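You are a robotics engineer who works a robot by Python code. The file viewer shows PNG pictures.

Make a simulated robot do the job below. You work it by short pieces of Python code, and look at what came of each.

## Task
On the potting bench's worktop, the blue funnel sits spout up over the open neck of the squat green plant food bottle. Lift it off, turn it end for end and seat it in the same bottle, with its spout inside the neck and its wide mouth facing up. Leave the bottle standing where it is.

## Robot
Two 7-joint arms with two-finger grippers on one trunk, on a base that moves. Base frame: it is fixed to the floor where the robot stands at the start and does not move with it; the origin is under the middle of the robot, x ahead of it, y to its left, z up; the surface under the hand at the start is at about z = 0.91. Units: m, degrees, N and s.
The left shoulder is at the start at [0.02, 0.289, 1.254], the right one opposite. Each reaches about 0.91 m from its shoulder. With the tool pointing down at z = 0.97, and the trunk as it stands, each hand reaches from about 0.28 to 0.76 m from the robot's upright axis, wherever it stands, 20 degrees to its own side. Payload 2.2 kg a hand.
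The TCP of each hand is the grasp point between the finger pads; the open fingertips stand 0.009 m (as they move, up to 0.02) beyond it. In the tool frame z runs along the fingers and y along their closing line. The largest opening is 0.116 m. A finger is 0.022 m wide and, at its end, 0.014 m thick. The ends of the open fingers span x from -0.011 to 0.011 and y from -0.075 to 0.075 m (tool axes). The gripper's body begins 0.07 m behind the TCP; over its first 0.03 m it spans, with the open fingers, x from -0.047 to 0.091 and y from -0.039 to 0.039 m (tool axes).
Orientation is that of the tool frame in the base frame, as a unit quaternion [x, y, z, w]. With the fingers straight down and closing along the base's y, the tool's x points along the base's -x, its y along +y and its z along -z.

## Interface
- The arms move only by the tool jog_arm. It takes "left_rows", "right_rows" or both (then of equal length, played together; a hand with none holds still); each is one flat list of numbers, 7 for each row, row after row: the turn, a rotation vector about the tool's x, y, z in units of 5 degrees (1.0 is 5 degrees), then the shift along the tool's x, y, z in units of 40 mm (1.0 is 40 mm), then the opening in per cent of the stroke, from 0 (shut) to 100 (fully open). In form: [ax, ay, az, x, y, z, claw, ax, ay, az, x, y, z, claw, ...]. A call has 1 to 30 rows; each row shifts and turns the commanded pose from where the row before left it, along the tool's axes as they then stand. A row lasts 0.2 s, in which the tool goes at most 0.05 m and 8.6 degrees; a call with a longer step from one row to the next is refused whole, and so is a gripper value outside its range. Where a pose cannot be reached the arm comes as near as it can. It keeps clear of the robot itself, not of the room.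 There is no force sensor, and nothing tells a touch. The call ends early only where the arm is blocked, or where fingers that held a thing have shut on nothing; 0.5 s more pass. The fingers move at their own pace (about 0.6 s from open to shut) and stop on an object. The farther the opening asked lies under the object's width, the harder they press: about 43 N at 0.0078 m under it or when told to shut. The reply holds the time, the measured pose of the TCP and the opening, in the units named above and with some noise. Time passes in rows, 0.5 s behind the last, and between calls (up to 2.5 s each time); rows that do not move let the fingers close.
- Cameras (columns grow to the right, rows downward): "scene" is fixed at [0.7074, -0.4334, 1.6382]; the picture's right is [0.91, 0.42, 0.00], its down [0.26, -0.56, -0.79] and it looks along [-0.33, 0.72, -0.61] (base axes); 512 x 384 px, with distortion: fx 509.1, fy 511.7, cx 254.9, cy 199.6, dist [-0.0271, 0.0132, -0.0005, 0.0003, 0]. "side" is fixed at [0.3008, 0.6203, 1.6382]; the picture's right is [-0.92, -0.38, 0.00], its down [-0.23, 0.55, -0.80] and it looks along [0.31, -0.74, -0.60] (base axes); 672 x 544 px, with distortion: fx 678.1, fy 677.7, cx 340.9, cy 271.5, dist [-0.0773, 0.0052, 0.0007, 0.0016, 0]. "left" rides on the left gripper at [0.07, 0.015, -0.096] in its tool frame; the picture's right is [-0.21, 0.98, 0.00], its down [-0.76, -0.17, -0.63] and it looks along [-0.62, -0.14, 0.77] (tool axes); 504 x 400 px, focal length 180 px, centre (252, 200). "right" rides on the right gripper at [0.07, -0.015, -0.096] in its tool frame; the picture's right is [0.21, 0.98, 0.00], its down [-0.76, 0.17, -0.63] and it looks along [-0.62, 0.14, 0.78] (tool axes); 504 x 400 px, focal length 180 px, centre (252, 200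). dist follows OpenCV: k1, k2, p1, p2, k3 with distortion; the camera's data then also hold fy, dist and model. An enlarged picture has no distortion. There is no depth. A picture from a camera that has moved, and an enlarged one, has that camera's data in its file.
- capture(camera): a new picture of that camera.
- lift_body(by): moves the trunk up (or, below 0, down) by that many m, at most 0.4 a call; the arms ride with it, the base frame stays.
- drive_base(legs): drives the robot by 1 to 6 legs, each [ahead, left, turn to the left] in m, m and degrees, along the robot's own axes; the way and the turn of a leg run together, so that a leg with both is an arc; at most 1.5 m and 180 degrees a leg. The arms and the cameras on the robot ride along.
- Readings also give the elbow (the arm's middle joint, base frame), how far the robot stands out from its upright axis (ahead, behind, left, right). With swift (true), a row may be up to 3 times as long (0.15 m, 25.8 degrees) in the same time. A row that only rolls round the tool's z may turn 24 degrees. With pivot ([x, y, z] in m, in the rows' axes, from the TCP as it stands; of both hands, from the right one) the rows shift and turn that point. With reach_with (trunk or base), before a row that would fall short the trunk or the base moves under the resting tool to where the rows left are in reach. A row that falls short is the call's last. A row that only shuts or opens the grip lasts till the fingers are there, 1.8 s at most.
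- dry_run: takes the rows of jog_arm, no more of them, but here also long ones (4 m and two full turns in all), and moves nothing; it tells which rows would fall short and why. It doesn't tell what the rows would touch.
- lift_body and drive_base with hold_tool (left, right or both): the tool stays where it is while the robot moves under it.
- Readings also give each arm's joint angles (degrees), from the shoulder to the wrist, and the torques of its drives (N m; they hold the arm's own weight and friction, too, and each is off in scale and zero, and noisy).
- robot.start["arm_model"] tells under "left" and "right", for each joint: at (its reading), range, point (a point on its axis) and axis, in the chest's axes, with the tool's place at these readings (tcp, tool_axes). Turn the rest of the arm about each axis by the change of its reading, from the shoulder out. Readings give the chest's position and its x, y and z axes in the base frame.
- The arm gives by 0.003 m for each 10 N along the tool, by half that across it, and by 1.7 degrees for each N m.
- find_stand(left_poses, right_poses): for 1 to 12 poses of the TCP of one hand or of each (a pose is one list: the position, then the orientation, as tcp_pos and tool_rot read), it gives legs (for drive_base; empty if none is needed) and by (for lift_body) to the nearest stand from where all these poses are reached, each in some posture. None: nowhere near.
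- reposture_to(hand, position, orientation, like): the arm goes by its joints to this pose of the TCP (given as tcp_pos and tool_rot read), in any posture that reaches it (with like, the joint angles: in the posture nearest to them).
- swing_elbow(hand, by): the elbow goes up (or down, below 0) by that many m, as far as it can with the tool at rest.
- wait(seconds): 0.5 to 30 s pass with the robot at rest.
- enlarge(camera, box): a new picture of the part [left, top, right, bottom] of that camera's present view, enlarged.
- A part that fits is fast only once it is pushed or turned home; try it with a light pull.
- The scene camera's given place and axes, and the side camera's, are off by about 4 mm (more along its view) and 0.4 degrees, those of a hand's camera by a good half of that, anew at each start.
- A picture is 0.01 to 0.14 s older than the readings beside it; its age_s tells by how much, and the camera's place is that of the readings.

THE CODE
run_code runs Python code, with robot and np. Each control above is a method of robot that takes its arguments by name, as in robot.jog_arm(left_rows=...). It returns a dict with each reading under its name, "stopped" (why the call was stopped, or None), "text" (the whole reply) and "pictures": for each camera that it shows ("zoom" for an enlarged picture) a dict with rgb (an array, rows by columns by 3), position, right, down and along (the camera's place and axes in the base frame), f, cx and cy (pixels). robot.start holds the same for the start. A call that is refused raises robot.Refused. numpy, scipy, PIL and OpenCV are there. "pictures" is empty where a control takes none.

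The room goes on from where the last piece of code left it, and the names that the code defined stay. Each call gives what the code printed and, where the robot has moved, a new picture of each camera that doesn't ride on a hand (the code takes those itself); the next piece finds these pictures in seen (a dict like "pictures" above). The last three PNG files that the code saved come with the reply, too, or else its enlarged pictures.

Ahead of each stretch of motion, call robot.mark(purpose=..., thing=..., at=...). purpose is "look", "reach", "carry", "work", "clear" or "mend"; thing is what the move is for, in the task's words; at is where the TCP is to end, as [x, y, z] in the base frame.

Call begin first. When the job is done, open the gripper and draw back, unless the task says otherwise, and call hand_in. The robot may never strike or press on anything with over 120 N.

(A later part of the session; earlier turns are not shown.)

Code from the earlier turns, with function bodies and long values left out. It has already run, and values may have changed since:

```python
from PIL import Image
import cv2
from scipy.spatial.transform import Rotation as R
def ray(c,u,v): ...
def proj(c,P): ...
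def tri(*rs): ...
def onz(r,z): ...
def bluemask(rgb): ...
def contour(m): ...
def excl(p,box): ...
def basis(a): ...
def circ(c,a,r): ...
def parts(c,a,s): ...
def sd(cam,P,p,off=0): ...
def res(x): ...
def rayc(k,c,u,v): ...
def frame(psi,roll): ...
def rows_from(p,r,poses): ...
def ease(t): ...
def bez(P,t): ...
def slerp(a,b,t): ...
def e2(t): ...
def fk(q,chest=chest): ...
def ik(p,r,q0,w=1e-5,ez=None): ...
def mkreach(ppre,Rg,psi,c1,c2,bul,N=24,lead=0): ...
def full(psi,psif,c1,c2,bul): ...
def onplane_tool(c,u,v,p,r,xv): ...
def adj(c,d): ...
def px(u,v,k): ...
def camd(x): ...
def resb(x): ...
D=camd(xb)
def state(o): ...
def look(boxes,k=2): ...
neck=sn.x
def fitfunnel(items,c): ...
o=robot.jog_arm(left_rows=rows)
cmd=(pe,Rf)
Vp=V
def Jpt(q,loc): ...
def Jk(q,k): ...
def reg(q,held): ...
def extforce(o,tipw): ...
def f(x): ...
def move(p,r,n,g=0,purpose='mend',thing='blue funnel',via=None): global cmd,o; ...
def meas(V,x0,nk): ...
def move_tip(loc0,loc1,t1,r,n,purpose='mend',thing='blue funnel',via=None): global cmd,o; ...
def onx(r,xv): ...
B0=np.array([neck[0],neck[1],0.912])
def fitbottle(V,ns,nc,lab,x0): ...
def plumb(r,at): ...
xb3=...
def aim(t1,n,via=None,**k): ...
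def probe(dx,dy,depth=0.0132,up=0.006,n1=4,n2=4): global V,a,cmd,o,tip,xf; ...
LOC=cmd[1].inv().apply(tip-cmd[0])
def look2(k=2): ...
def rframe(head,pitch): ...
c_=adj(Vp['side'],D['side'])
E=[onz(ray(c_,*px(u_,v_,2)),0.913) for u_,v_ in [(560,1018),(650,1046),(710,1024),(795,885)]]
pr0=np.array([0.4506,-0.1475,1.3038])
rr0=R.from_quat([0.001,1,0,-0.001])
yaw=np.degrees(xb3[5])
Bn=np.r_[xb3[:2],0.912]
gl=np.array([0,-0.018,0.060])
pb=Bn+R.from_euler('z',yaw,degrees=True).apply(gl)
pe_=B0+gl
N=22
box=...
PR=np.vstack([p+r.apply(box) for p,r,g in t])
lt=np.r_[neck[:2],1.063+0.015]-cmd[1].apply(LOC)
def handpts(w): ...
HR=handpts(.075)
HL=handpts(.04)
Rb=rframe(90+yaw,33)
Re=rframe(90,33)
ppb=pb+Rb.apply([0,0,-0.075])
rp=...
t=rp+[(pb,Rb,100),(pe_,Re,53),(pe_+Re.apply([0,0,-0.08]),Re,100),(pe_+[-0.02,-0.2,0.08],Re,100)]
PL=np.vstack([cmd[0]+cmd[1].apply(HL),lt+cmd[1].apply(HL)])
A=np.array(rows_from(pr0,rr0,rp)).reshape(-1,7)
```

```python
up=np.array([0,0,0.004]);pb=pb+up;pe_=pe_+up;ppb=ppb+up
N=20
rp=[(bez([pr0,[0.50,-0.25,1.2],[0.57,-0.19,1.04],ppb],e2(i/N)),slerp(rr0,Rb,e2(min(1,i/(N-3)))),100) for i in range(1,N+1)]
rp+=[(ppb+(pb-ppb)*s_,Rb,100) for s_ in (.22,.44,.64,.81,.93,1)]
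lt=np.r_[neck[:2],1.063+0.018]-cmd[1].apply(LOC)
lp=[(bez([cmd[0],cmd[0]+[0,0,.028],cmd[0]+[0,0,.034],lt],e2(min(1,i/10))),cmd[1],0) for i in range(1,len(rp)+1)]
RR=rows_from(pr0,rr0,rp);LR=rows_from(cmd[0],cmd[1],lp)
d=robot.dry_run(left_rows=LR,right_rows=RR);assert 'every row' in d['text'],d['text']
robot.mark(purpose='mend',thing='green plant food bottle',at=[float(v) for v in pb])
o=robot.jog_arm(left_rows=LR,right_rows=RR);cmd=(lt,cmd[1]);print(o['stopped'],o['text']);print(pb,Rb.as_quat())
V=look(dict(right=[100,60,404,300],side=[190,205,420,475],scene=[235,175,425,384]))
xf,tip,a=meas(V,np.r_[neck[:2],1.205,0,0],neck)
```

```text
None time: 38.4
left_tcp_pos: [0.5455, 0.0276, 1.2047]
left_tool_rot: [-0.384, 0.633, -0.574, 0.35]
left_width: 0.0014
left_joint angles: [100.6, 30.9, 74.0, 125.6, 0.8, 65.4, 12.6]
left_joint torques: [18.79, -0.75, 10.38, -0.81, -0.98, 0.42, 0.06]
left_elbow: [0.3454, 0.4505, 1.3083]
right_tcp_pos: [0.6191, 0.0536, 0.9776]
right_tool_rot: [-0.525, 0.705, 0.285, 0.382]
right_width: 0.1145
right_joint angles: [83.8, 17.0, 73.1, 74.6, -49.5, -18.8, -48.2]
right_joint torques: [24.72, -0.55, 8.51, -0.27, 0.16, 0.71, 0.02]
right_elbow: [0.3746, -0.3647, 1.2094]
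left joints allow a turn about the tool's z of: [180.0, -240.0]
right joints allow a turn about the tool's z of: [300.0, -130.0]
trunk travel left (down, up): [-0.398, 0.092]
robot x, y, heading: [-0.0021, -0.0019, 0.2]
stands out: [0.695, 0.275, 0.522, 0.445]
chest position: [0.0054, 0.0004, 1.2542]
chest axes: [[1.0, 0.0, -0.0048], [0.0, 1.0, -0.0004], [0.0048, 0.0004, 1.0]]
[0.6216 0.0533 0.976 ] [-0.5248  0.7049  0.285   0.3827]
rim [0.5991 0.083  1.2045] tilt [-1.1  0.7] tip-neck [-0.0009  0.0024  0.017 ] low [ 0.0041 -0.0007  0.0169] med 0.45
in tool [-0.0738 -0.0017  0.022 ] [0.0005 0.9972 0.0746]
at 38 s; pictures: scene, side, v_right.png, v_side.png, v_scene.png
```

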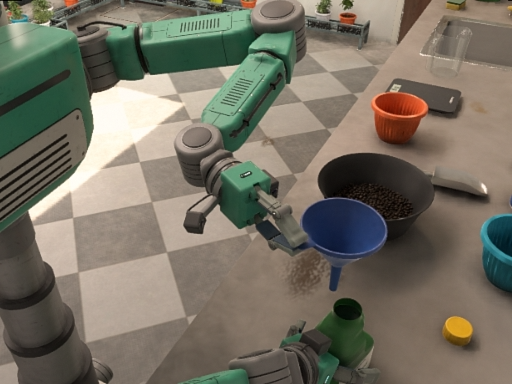

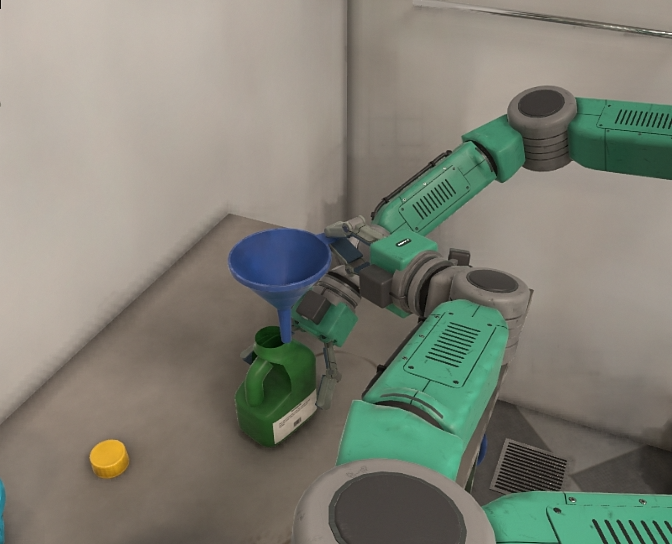

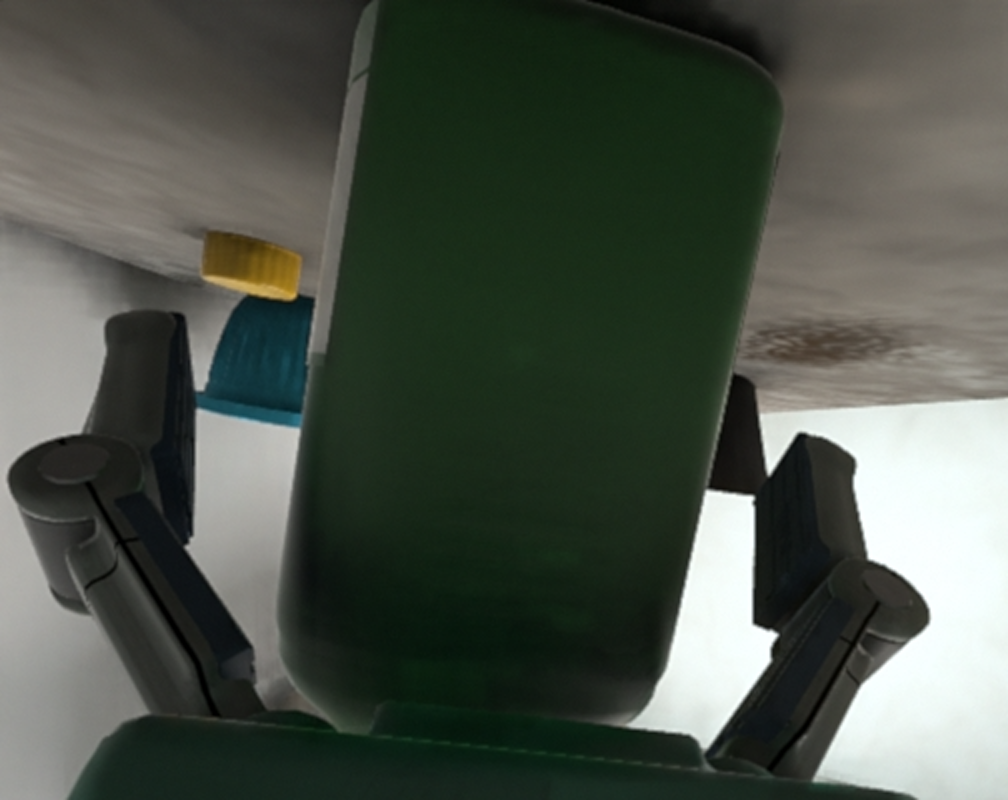

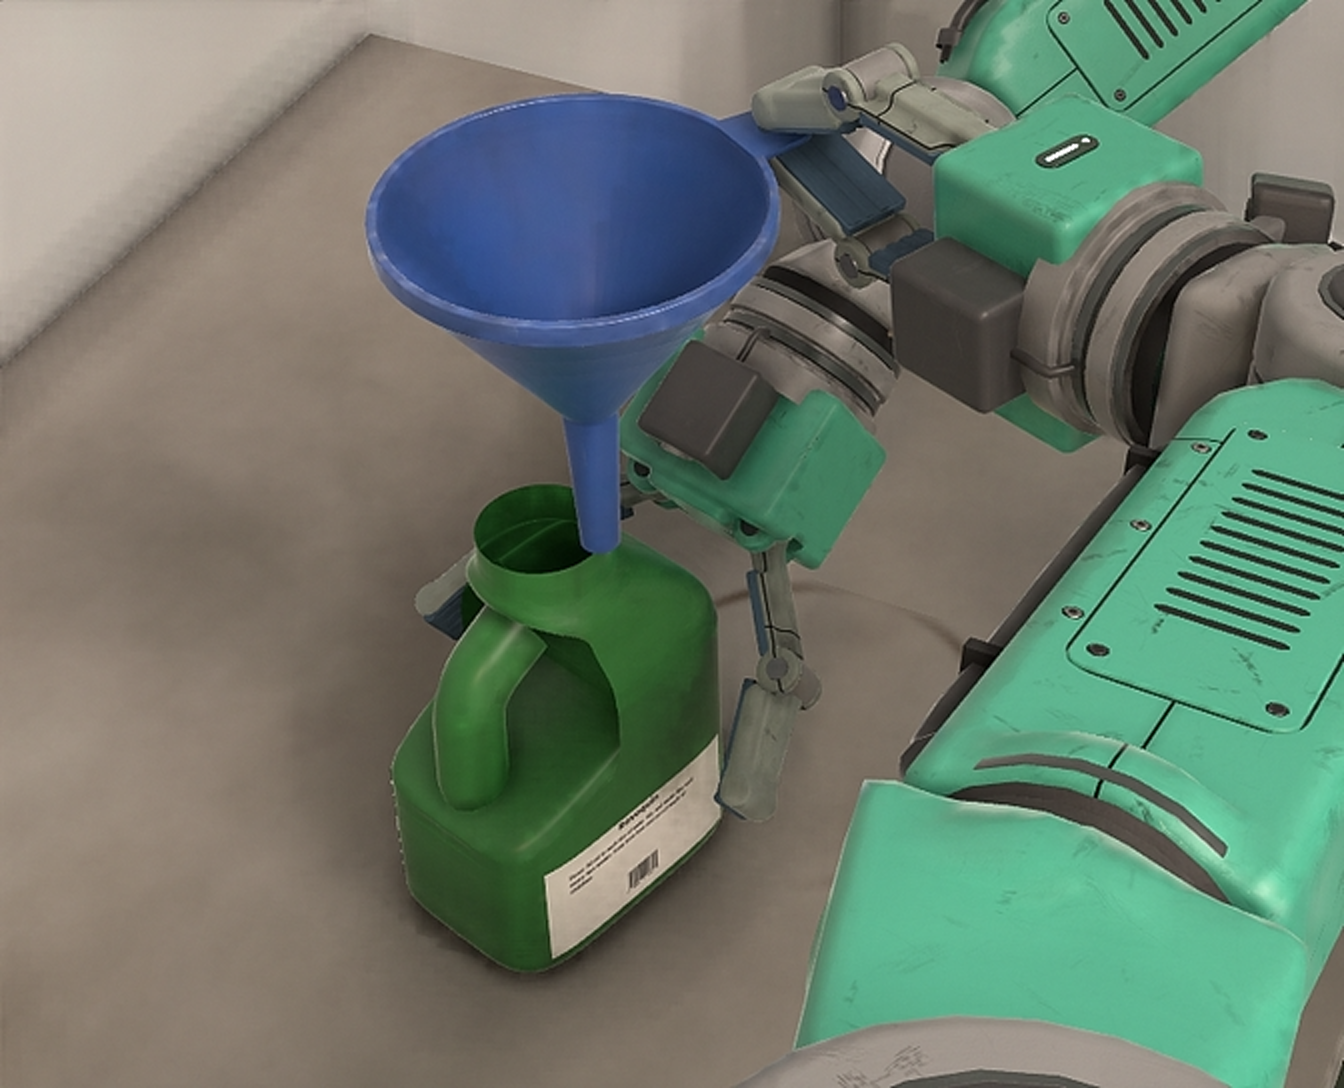

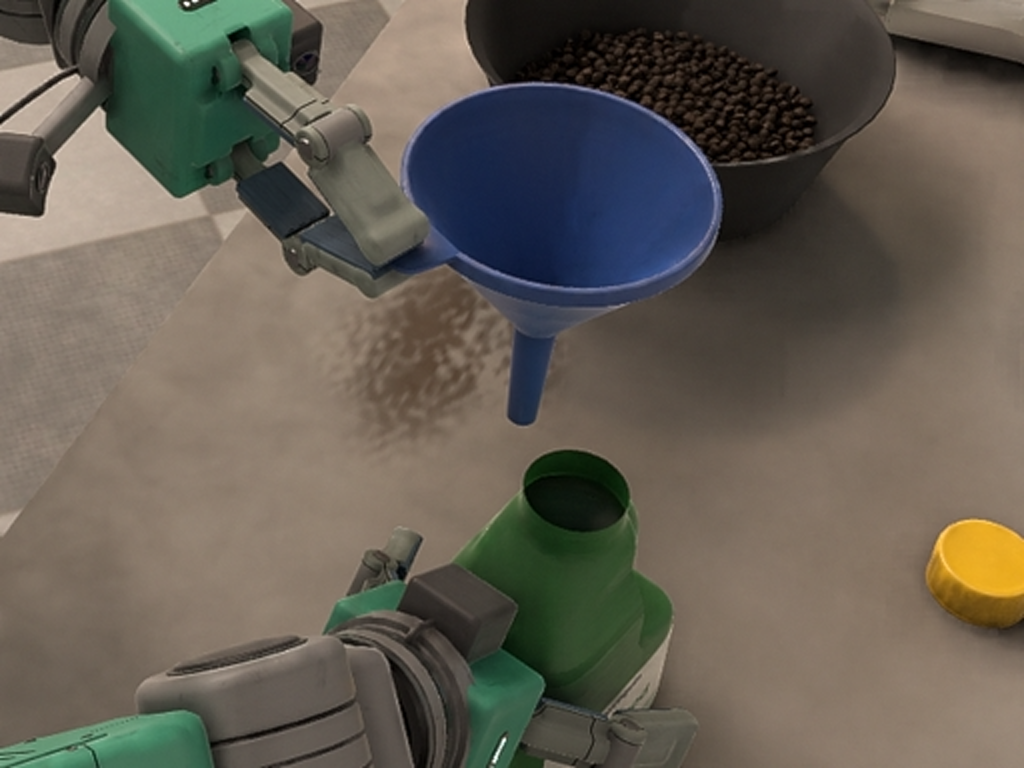

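```python
pr=np.array([0.6196,0.0535,0.977]);pb[2]=pe_[2]=0.977
path=[(pb,Rb,75),(pb,Rb,62),(pb,Rb,52)]
robot.mark(purpose='mend',thing='green plant food bottle',at=[float(v) for v in pe_])
o=robot.jog_arm(right_rows=rows_from(pr,Rb,path));print(o['stopped'],o['right_width'],o['right_tcp_pos'],o['left_width'])
assert 0.0605<o['right_width']<0.072
n=7;path=[(bez([pb,pb+[0,0,.003],pe_+[0,0,.003],pe_],i/n),slerp(Rb,Re,ease(i/n)),52) for i in range(1,n+1)]
o=robot.jog_arm(right_rows=rows_from(pb,Rb,path));print(o['stopped'],o['right_width'],o['right_tcp_pos'],o['left_width'],o['right_joint torques'])
V=look(dict(side=[190,205,420,475],scene=[235,175,425,384]))
xf,tip,a=meas(V,xf,neck)
```

```text
None 0.0704 [0.6223, 0.0549, 0.9768] 0.0014
None 0.0704 [0.5991, 0.0647, 0.9766] 0.0014 [25.75, -1.1, 9.37, 1.97, 0.82, 0.6, 0.0]
rim [0.5992 0.0831 1.2044] tilt [-1.3  0.8] tip-neck [-0.0013  0.0029  0.017 ] low [ 0.0036 -0.0002  0.0168] med 0.4
in tool [-0.0737 -0.0018  0.0221] [-0.0006  0.9975  0.0702]
at 42 s; pictures: scene, side, v_side.png, v_scene.png
```

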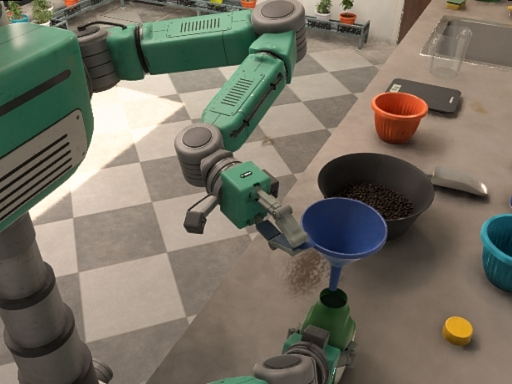

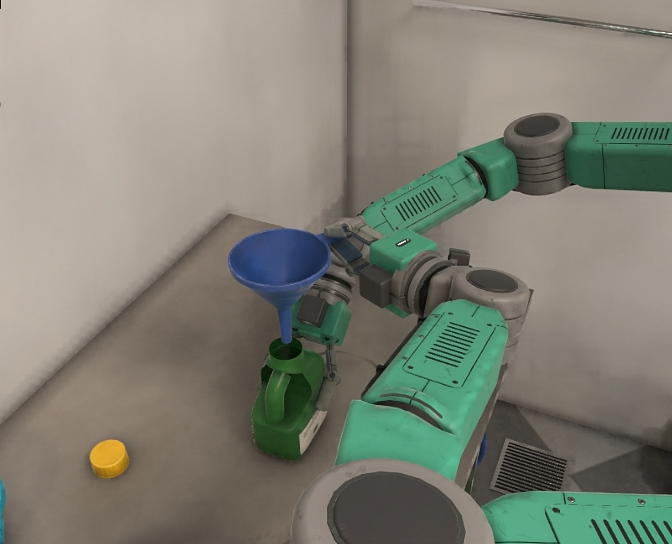

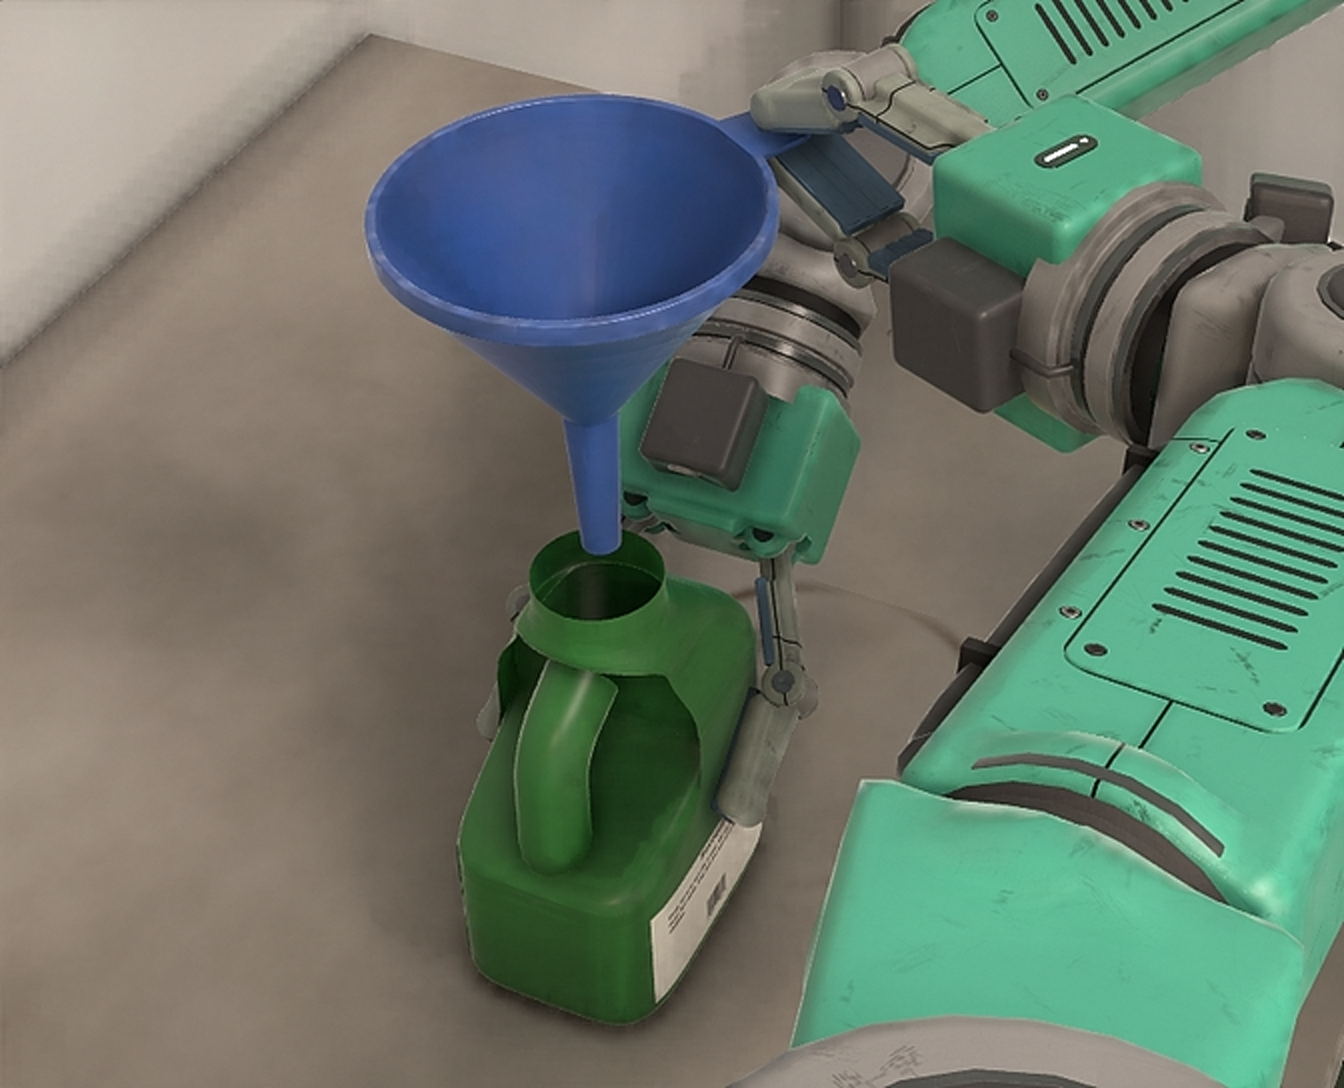

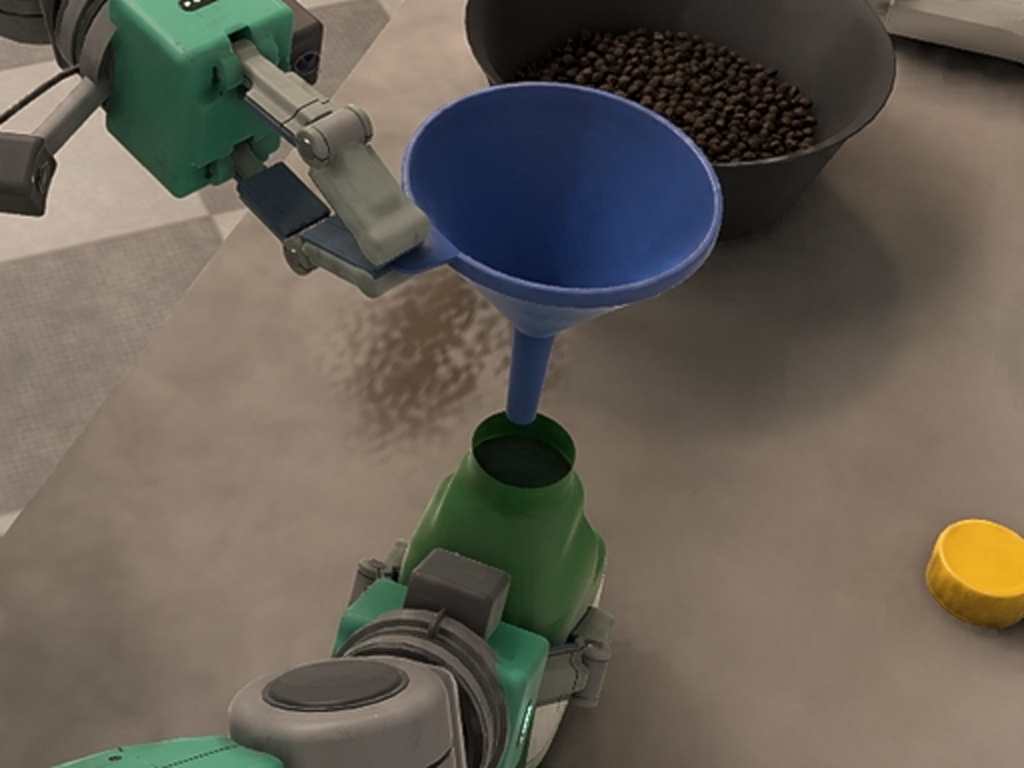

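```python
neck3,xb3=fitbottle(V,[(528,579),(545,545),(575,531),(635,535),(666,573),(648,605),(597,620),(548,608)],[(471,443),(485,419),(555,421),(576,452),(562,479),(527,488),(487,473)],[(650,921),(655,1003),None,None],np.r_[B0,0,0,0])
nk_raw=neck3.copy();neck3[2]=1.063
aim(neck3+[0,0,-0.007],6,via=[np.r_[neck3[:2],1.072]],purpose='carry')
V=look(dict(left=[300,150,420,246],side=[205,235,375,400],scene=[275,195,410,320]))
xf,tip,a=meas(V,np.r_[neck3+[0,0,.118],0,0],neck3);print(extforce(o,tip))
```

```text
base-orig [ 0.0039  0.001  -0.    ] rot [ 0.4 -0.6  1.4] neck [0.6001 0.0819 1.063 ] res 1.5
None 43.3 cmd [0.5478 0.0263 1.1818] is [0.5465, 0.0258, 1.1812] [-0.3  0.2  0.1] 0.0014 [19.26, 0.68, 10.12, -0.16, -1.01, 0.4, 0.05]
rim [0.5997 0.0809 1.1811] tilt [-0.2  0.1] tip-neck [-0.0009 -0.0006 -0.0064] low [ 0.0041 -0.0037 -0.0064] med 0.53
in tool [-0.0734 -0.0015  0.022 ] [-0.0001  0.9978  0.0664]
(array([ 0.5, -0.6,  0.4]), array([-0.28,  0.65,  0.07, -0.05,  0.23,  0.05, -0.  ]), array([-0.32,  0.2 , -0.35,  0.1 ,  0.2 ,  0.07, -0.  ]))
at 43 s; pictures: scene, side, v_left.png, v_side.png, v_scene.png
```

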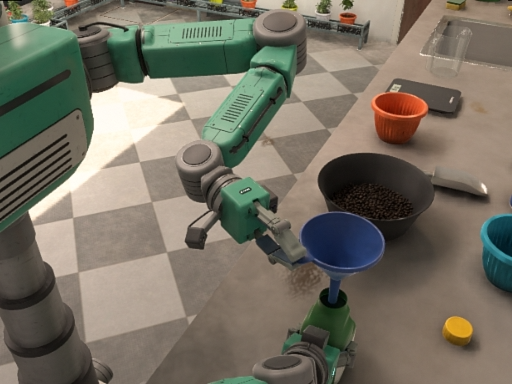

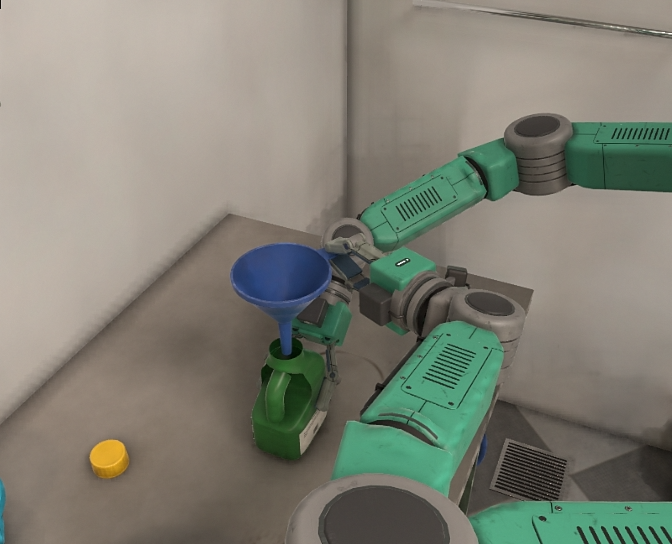

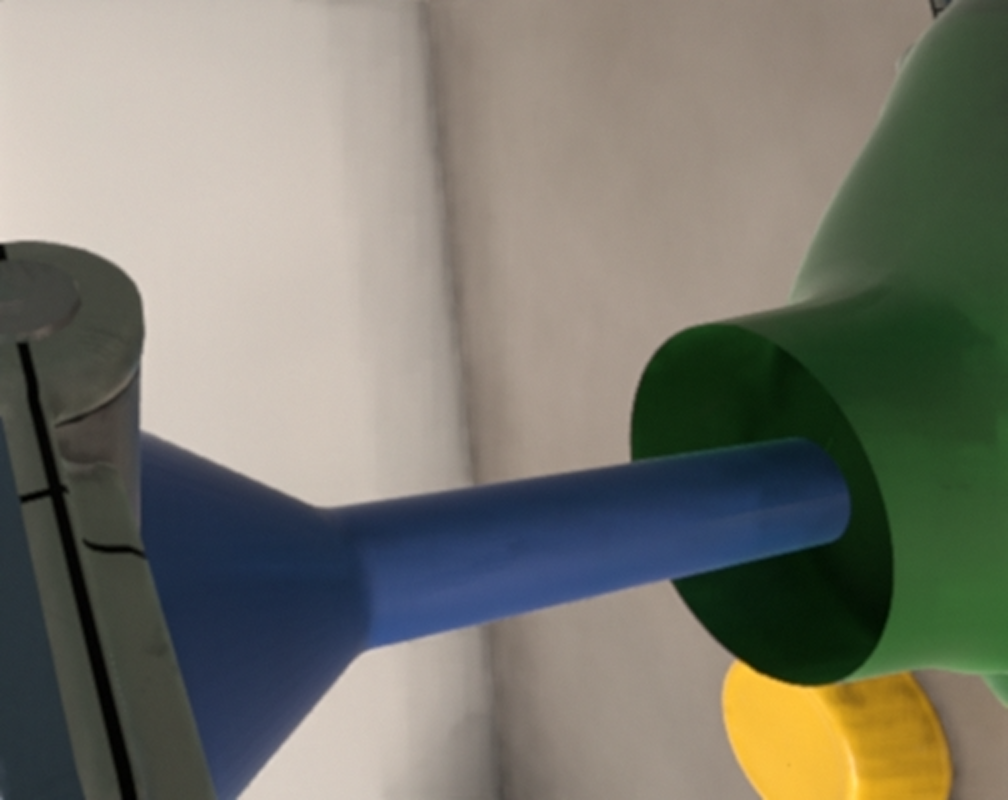

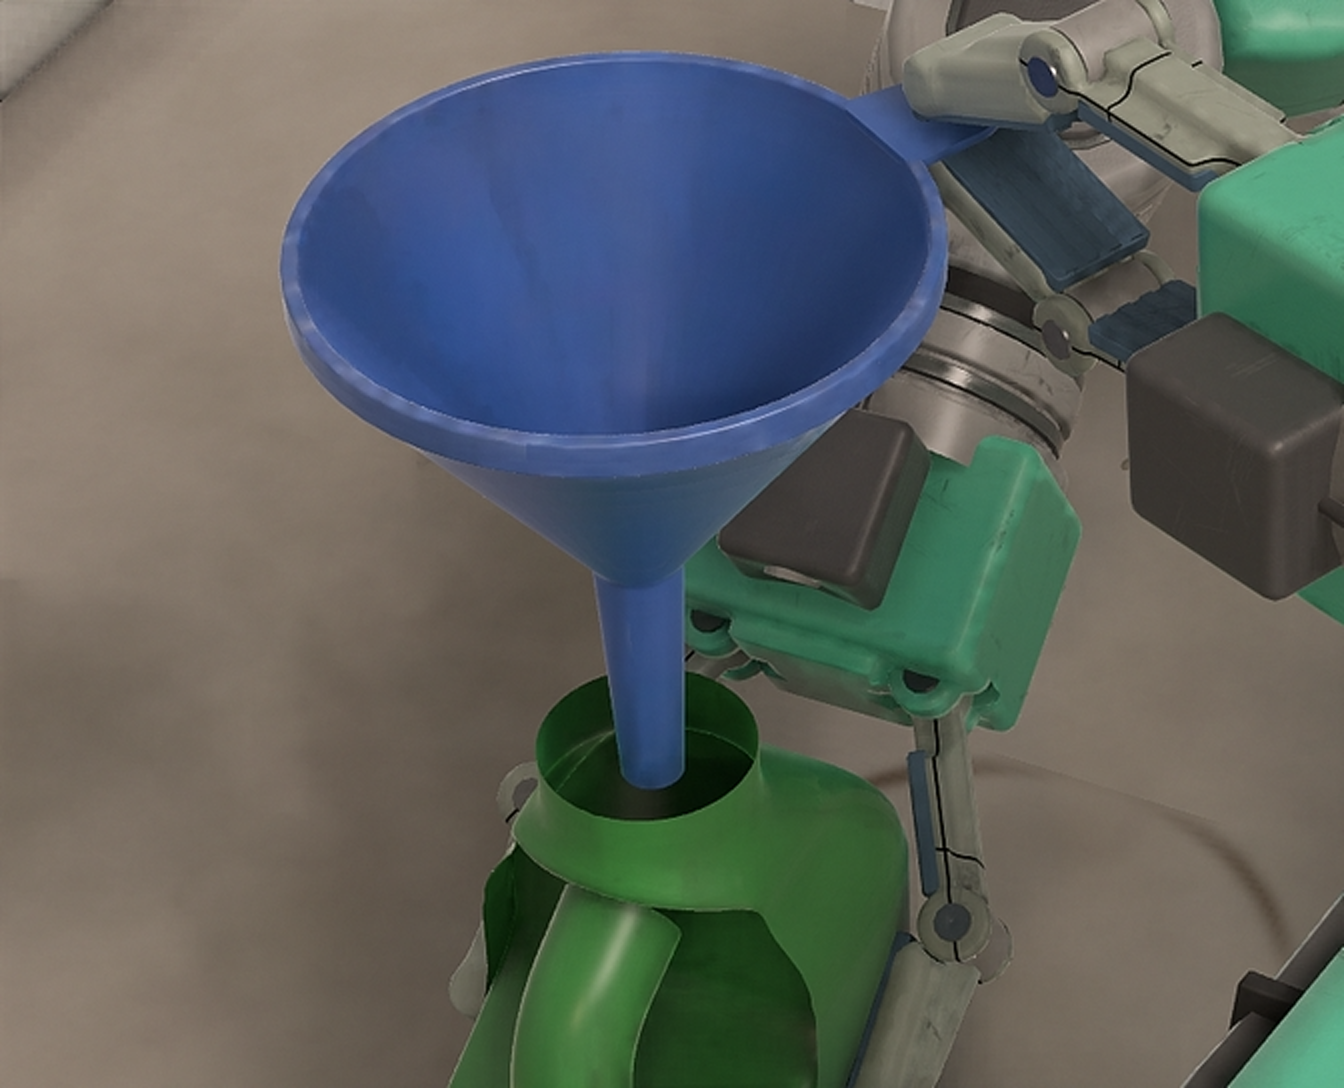

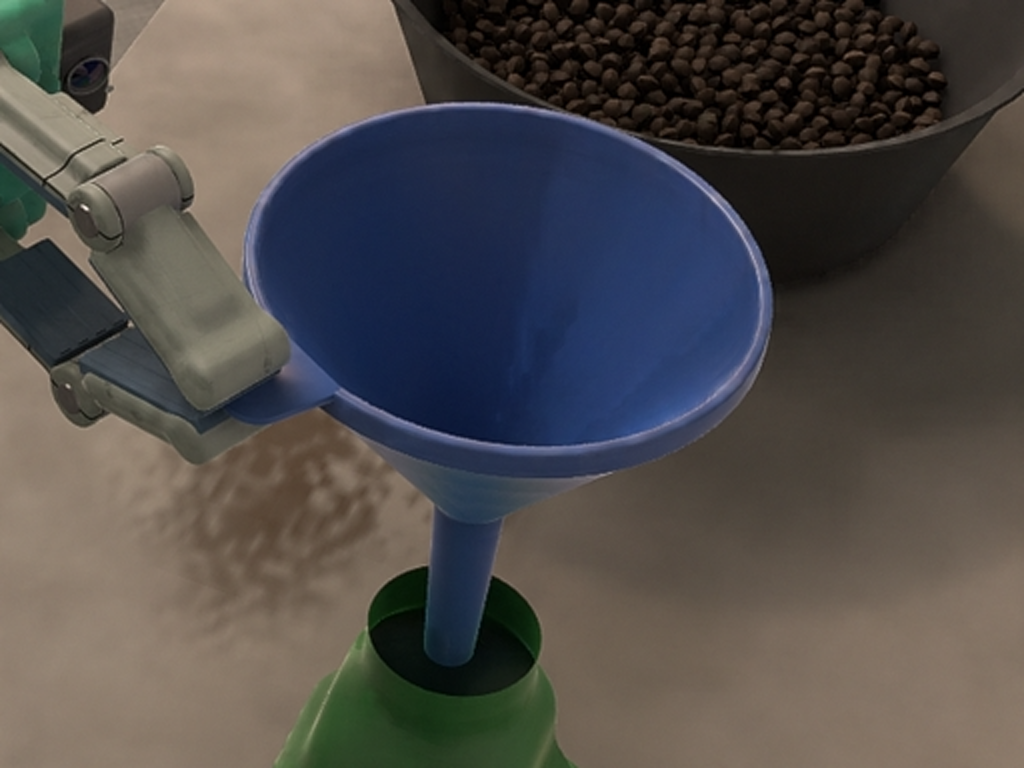

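```python
LOC=cmd[1].inv().apply(tip-cmd[0]);ATOOL=cmd[1].inv().apply(a)
Rt=plumb(cmd[1],ATOOL);pt=neck3+[0,0,-0.0098]-Rt.apply(LOC)
nv=-Rt.apply([1,0,0]);Rp=Rt*R.from_rotvec(np.radians([-0.6,0,-3.0]));pp=pt+[0,0,-0.005]+nv*0.0045
path=[(pt+[0,0,0.0015],Rt,0),(pt,Rt,0)]+[(pt+(pp-pt)*s_,slerp(Rt,Rp,s_),0) for s_ in (.25,.5,.75,1)]
robot.mark(purpose='work',thing='blue funnel',at=[float(v) for v in pp])
o=robot.jog_arm(left_rows=rows_from(*cmd,path));cmd=(pp,Rp)
print(o['stopped'],o['time'],pp,o['left_tcp_pos'],o['left_width'],o['left_joint torques'])
BX=dict(left=[200,110,440,300],side=[205,235,375,400],scene=[275,195,410,320])
V=look(BX)
xf,tip,a=meas(V,xf,neck3);print(extforce(o,tip))
```

```text
None 44.8 [0.5502 0.0313 1.1733] [0.5485, 0.0297, 1.1783] 0.0014 [14.08, 1.17, 5.66, -0.32, 0.94, 0.27, 0.54]
rim [0.6011 0.085  1.1775] tilt [-0.4 -0.8] tip-neck [ 0.0001  0.0013 -0.01  ] low [ 0.0027  0.0065 -0.0101] med 0.51
in tool [-0.0731 -0.0031  0.0215] [-0.0195  0.9981  0.0591]
(array([-0.8, -1.7,  9.4]), array([-5.49,  1.16, -4.43, -0.41,  2.18, -0.08,  0.48]), array([-5.24,  0.9 , -4.72, -0.34,  2.18, -0.14,  0.44]))
at 45 s; pictures: scene, side, v_left.png, v_side.png, v_scene.png
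```

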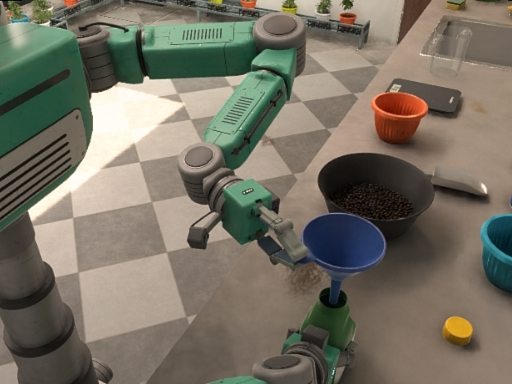

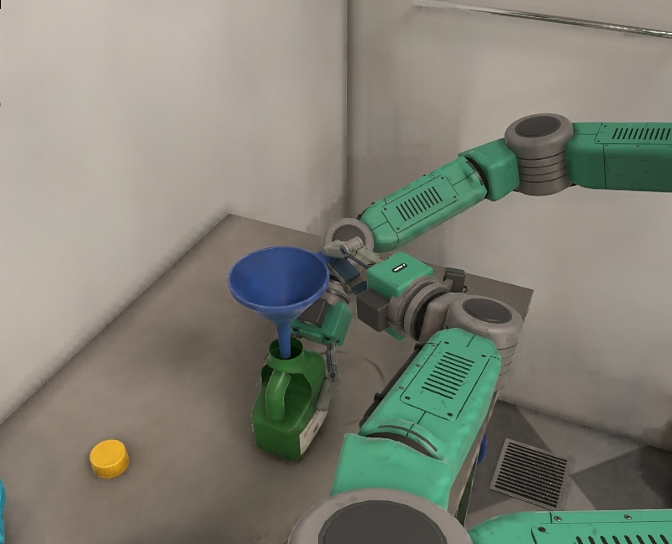

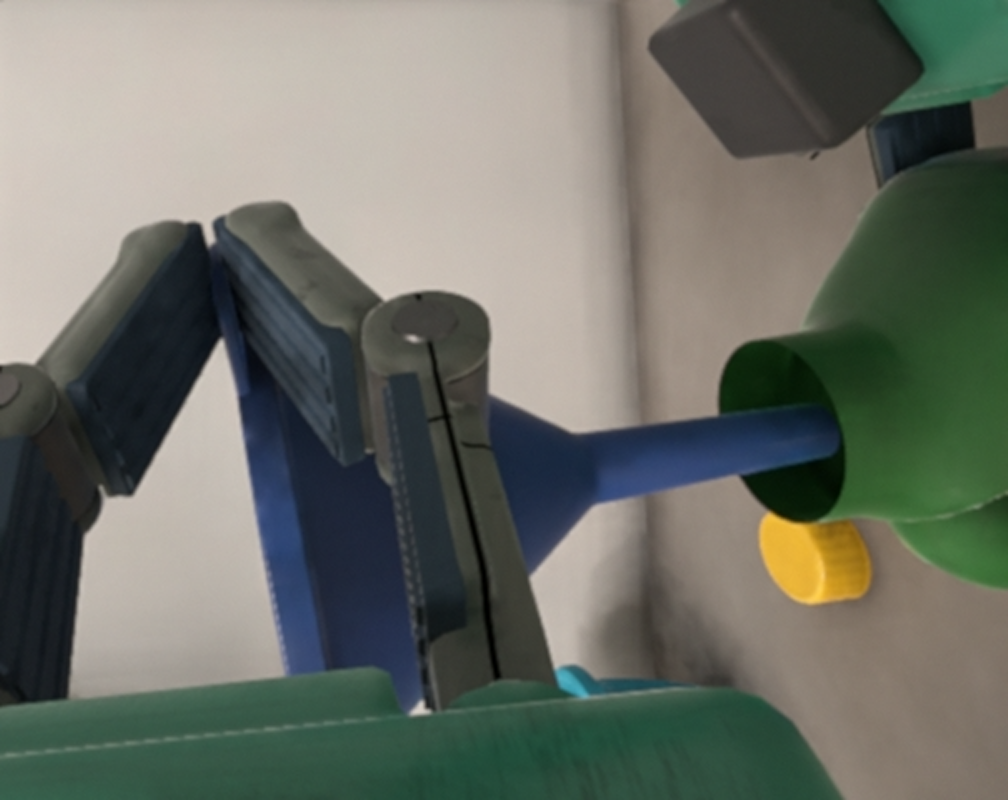

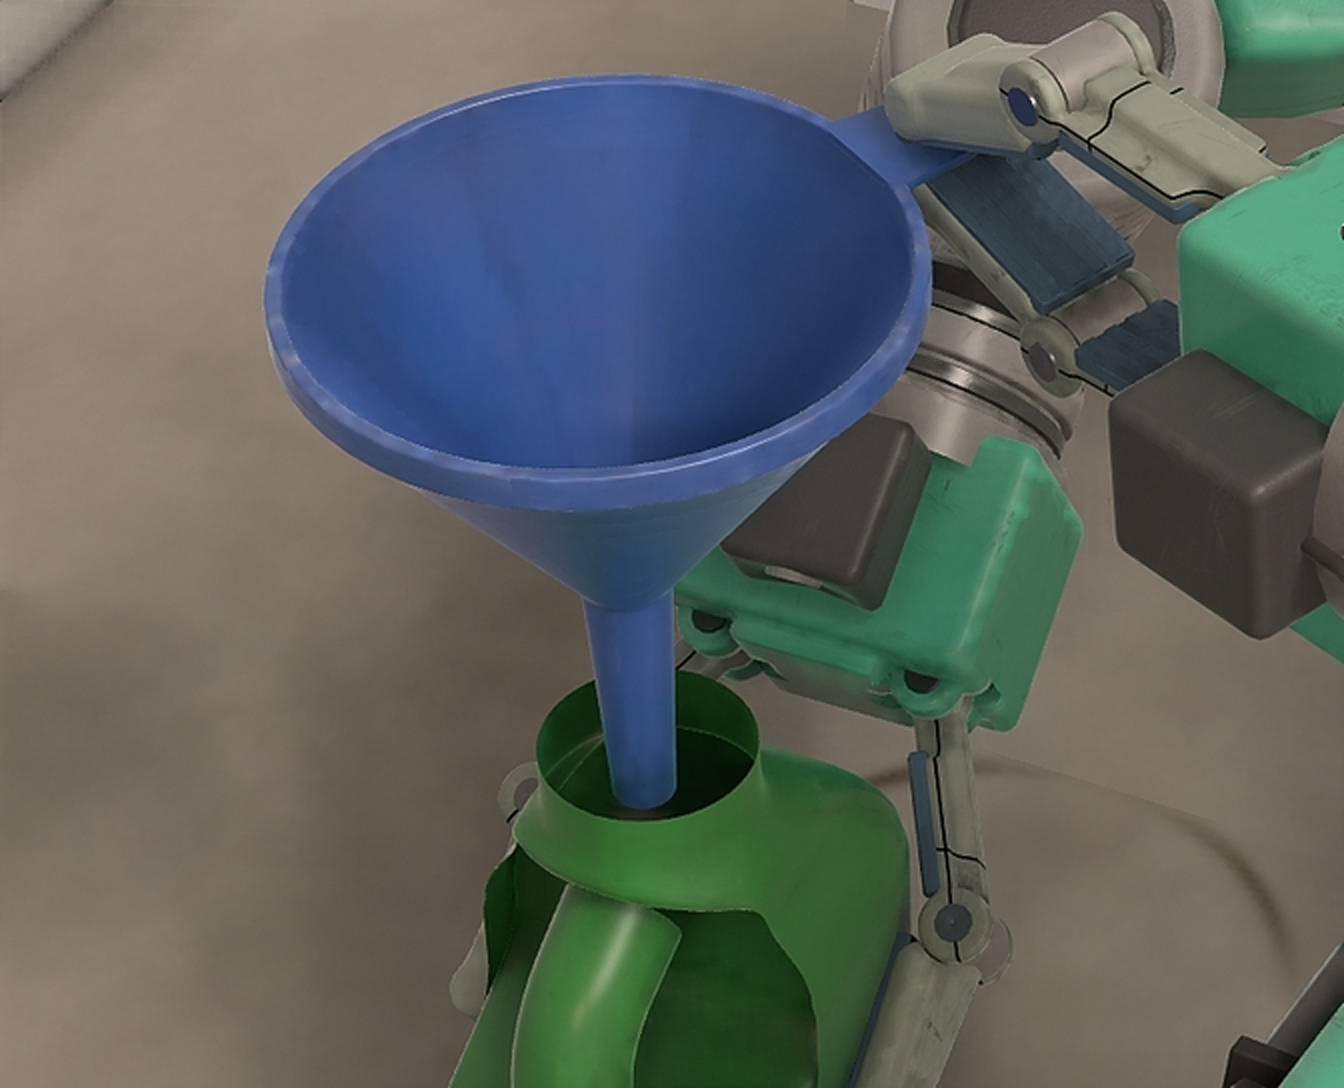

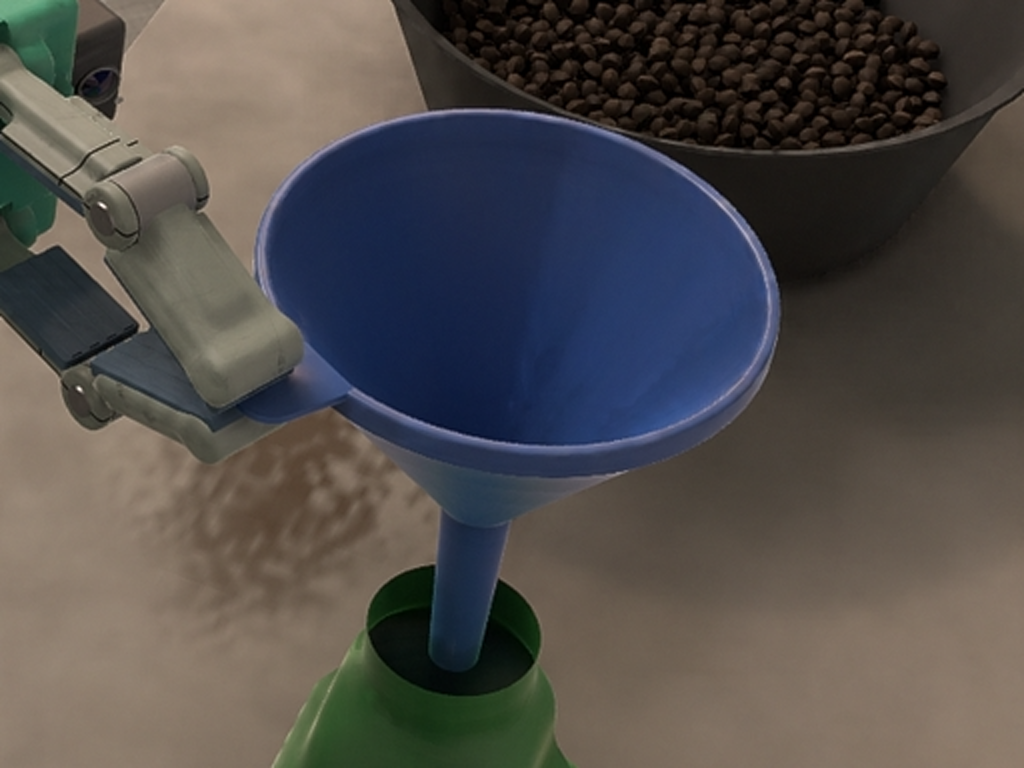

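```python
path=[(pt+(pp-pt)*s_,slerp(Rt,Rp,s_),0) for s_ in (.66,.33,0)]+[(pt+[0,0,0.0025],Rt,0)]
robot.mark(purpose='work',thing='blue funnel',at=[float(v) for v in path[-1][0]])
o=robot.jog_arm(left_rows=rows_from(*cmd,path));cmd=path[-1][:2]
print(o['stopped'],o['time'],cmd[0],o['left_tcp_pos'],o['left_width'],o['left_joint torques'])
V=look2()
xf,tip,a=meas(V,xf,neck3);print(extforce(o,tip))
```

```text
None 45.9 [0.5481 0.0272 1.1808] [0.546, 0.0287, 1.1794] 0.0014 [19.85, -0.82, 10.5, 0.11, -1.0, 0.4, -0.06]
rim [0.5994 0.0831 1.1791] tilt [-0.4  0.1] tip-neck [-0.0017  0.0014 -0.0084] low [ 0.004   0.0002 -0.0085] med 0.42
in tool [-0.0727 -0.0014  0.0228] [-0.0001  0.9984  0.0567]
(array([ 1.9, -1. , -0.7]), array([ 0.33, -0.85,  0.47,  0.15,  0.24,  0.04, -0.12]), array([ 0.01,  0.16, -0.06,  0.52,  0.15,  0.12, -0.04]))
at 46 s; pictures: scene, side, both.png
```

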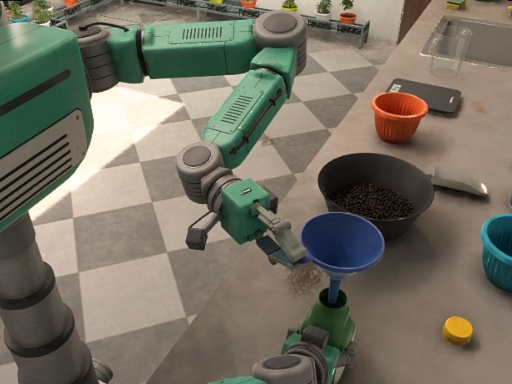

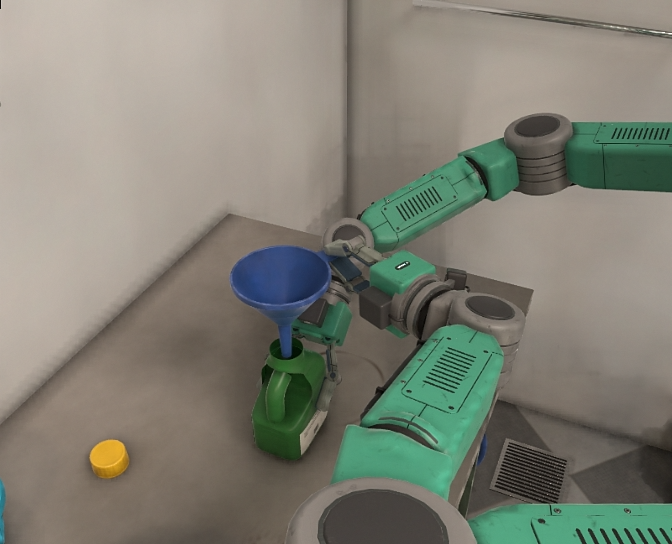

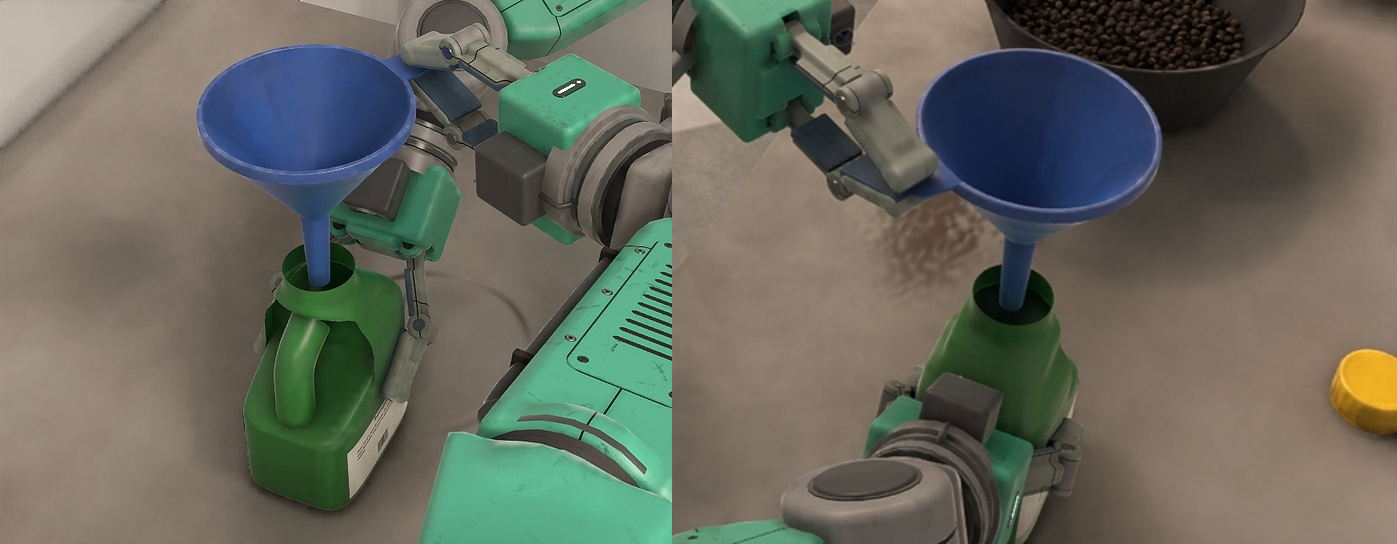

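```python
pc=pe_+[-0.05,-0.22,0.08];n=9
path=[(pe_,Re,90)]+[(bez([pe_,pe_+Re.apply([0,0,-0.09]),pe_+[-0.01,-0.15,0.06],pc],e2(i/n)),slerp(Re,rframe(70,33),ease(max(0,(i-3)/(n-3)))),90) for i in range(1,n+1)]
RR=rows_from(pe_,Re,path)
d=robot.dry_run(right_rows=RR);assert 'every row' in d['text'],d['text']
robot.mark(purpose='clear',thing='green plant food bottle',at=[float(v) for v in pc])
o=robot.jog_arm(right_rows=RR);print(o['stopped'],o['time'],o['right_tcp_pos'],o['right_width'],o['left_tcp_pos'],o['left_width'])
V=look(dict(left=[200,110,440,300],side=[190,225,400,475],scene=[255,195,425,384]))
xf,tip,a=meas(V,xf,neck3);print(extforce(o,tip))
```

```text
None 49.7 [0.5479, -0.1564, 1.0566] 0.1033 [0.5475, 0.025, 1.1801] 0.0014
rim [0.5996 0.0807 1.1797] tilt [-0.8  0.4] tip-neck [-0.0023 -0.0002 -0.0078] low [ 0.0029 -0.003  -0.0079] med 0.47
in tool [-0.0733 -0.001   0.021 ] [-0.0011  0.9989  0.0477]
(array([ 1.5, -0.9, -0.7]), array([ 0.65, -0.66,  0.15,  0.14,  0.16,  0.04, -0.15]), array([ 0.1 ,  0.22, -0.  ,  0.36,  0.09,  0.14, -0.06]))
at 50 s; pictures: scene, side, v_left.png, v_side.png, v_scene.png
```

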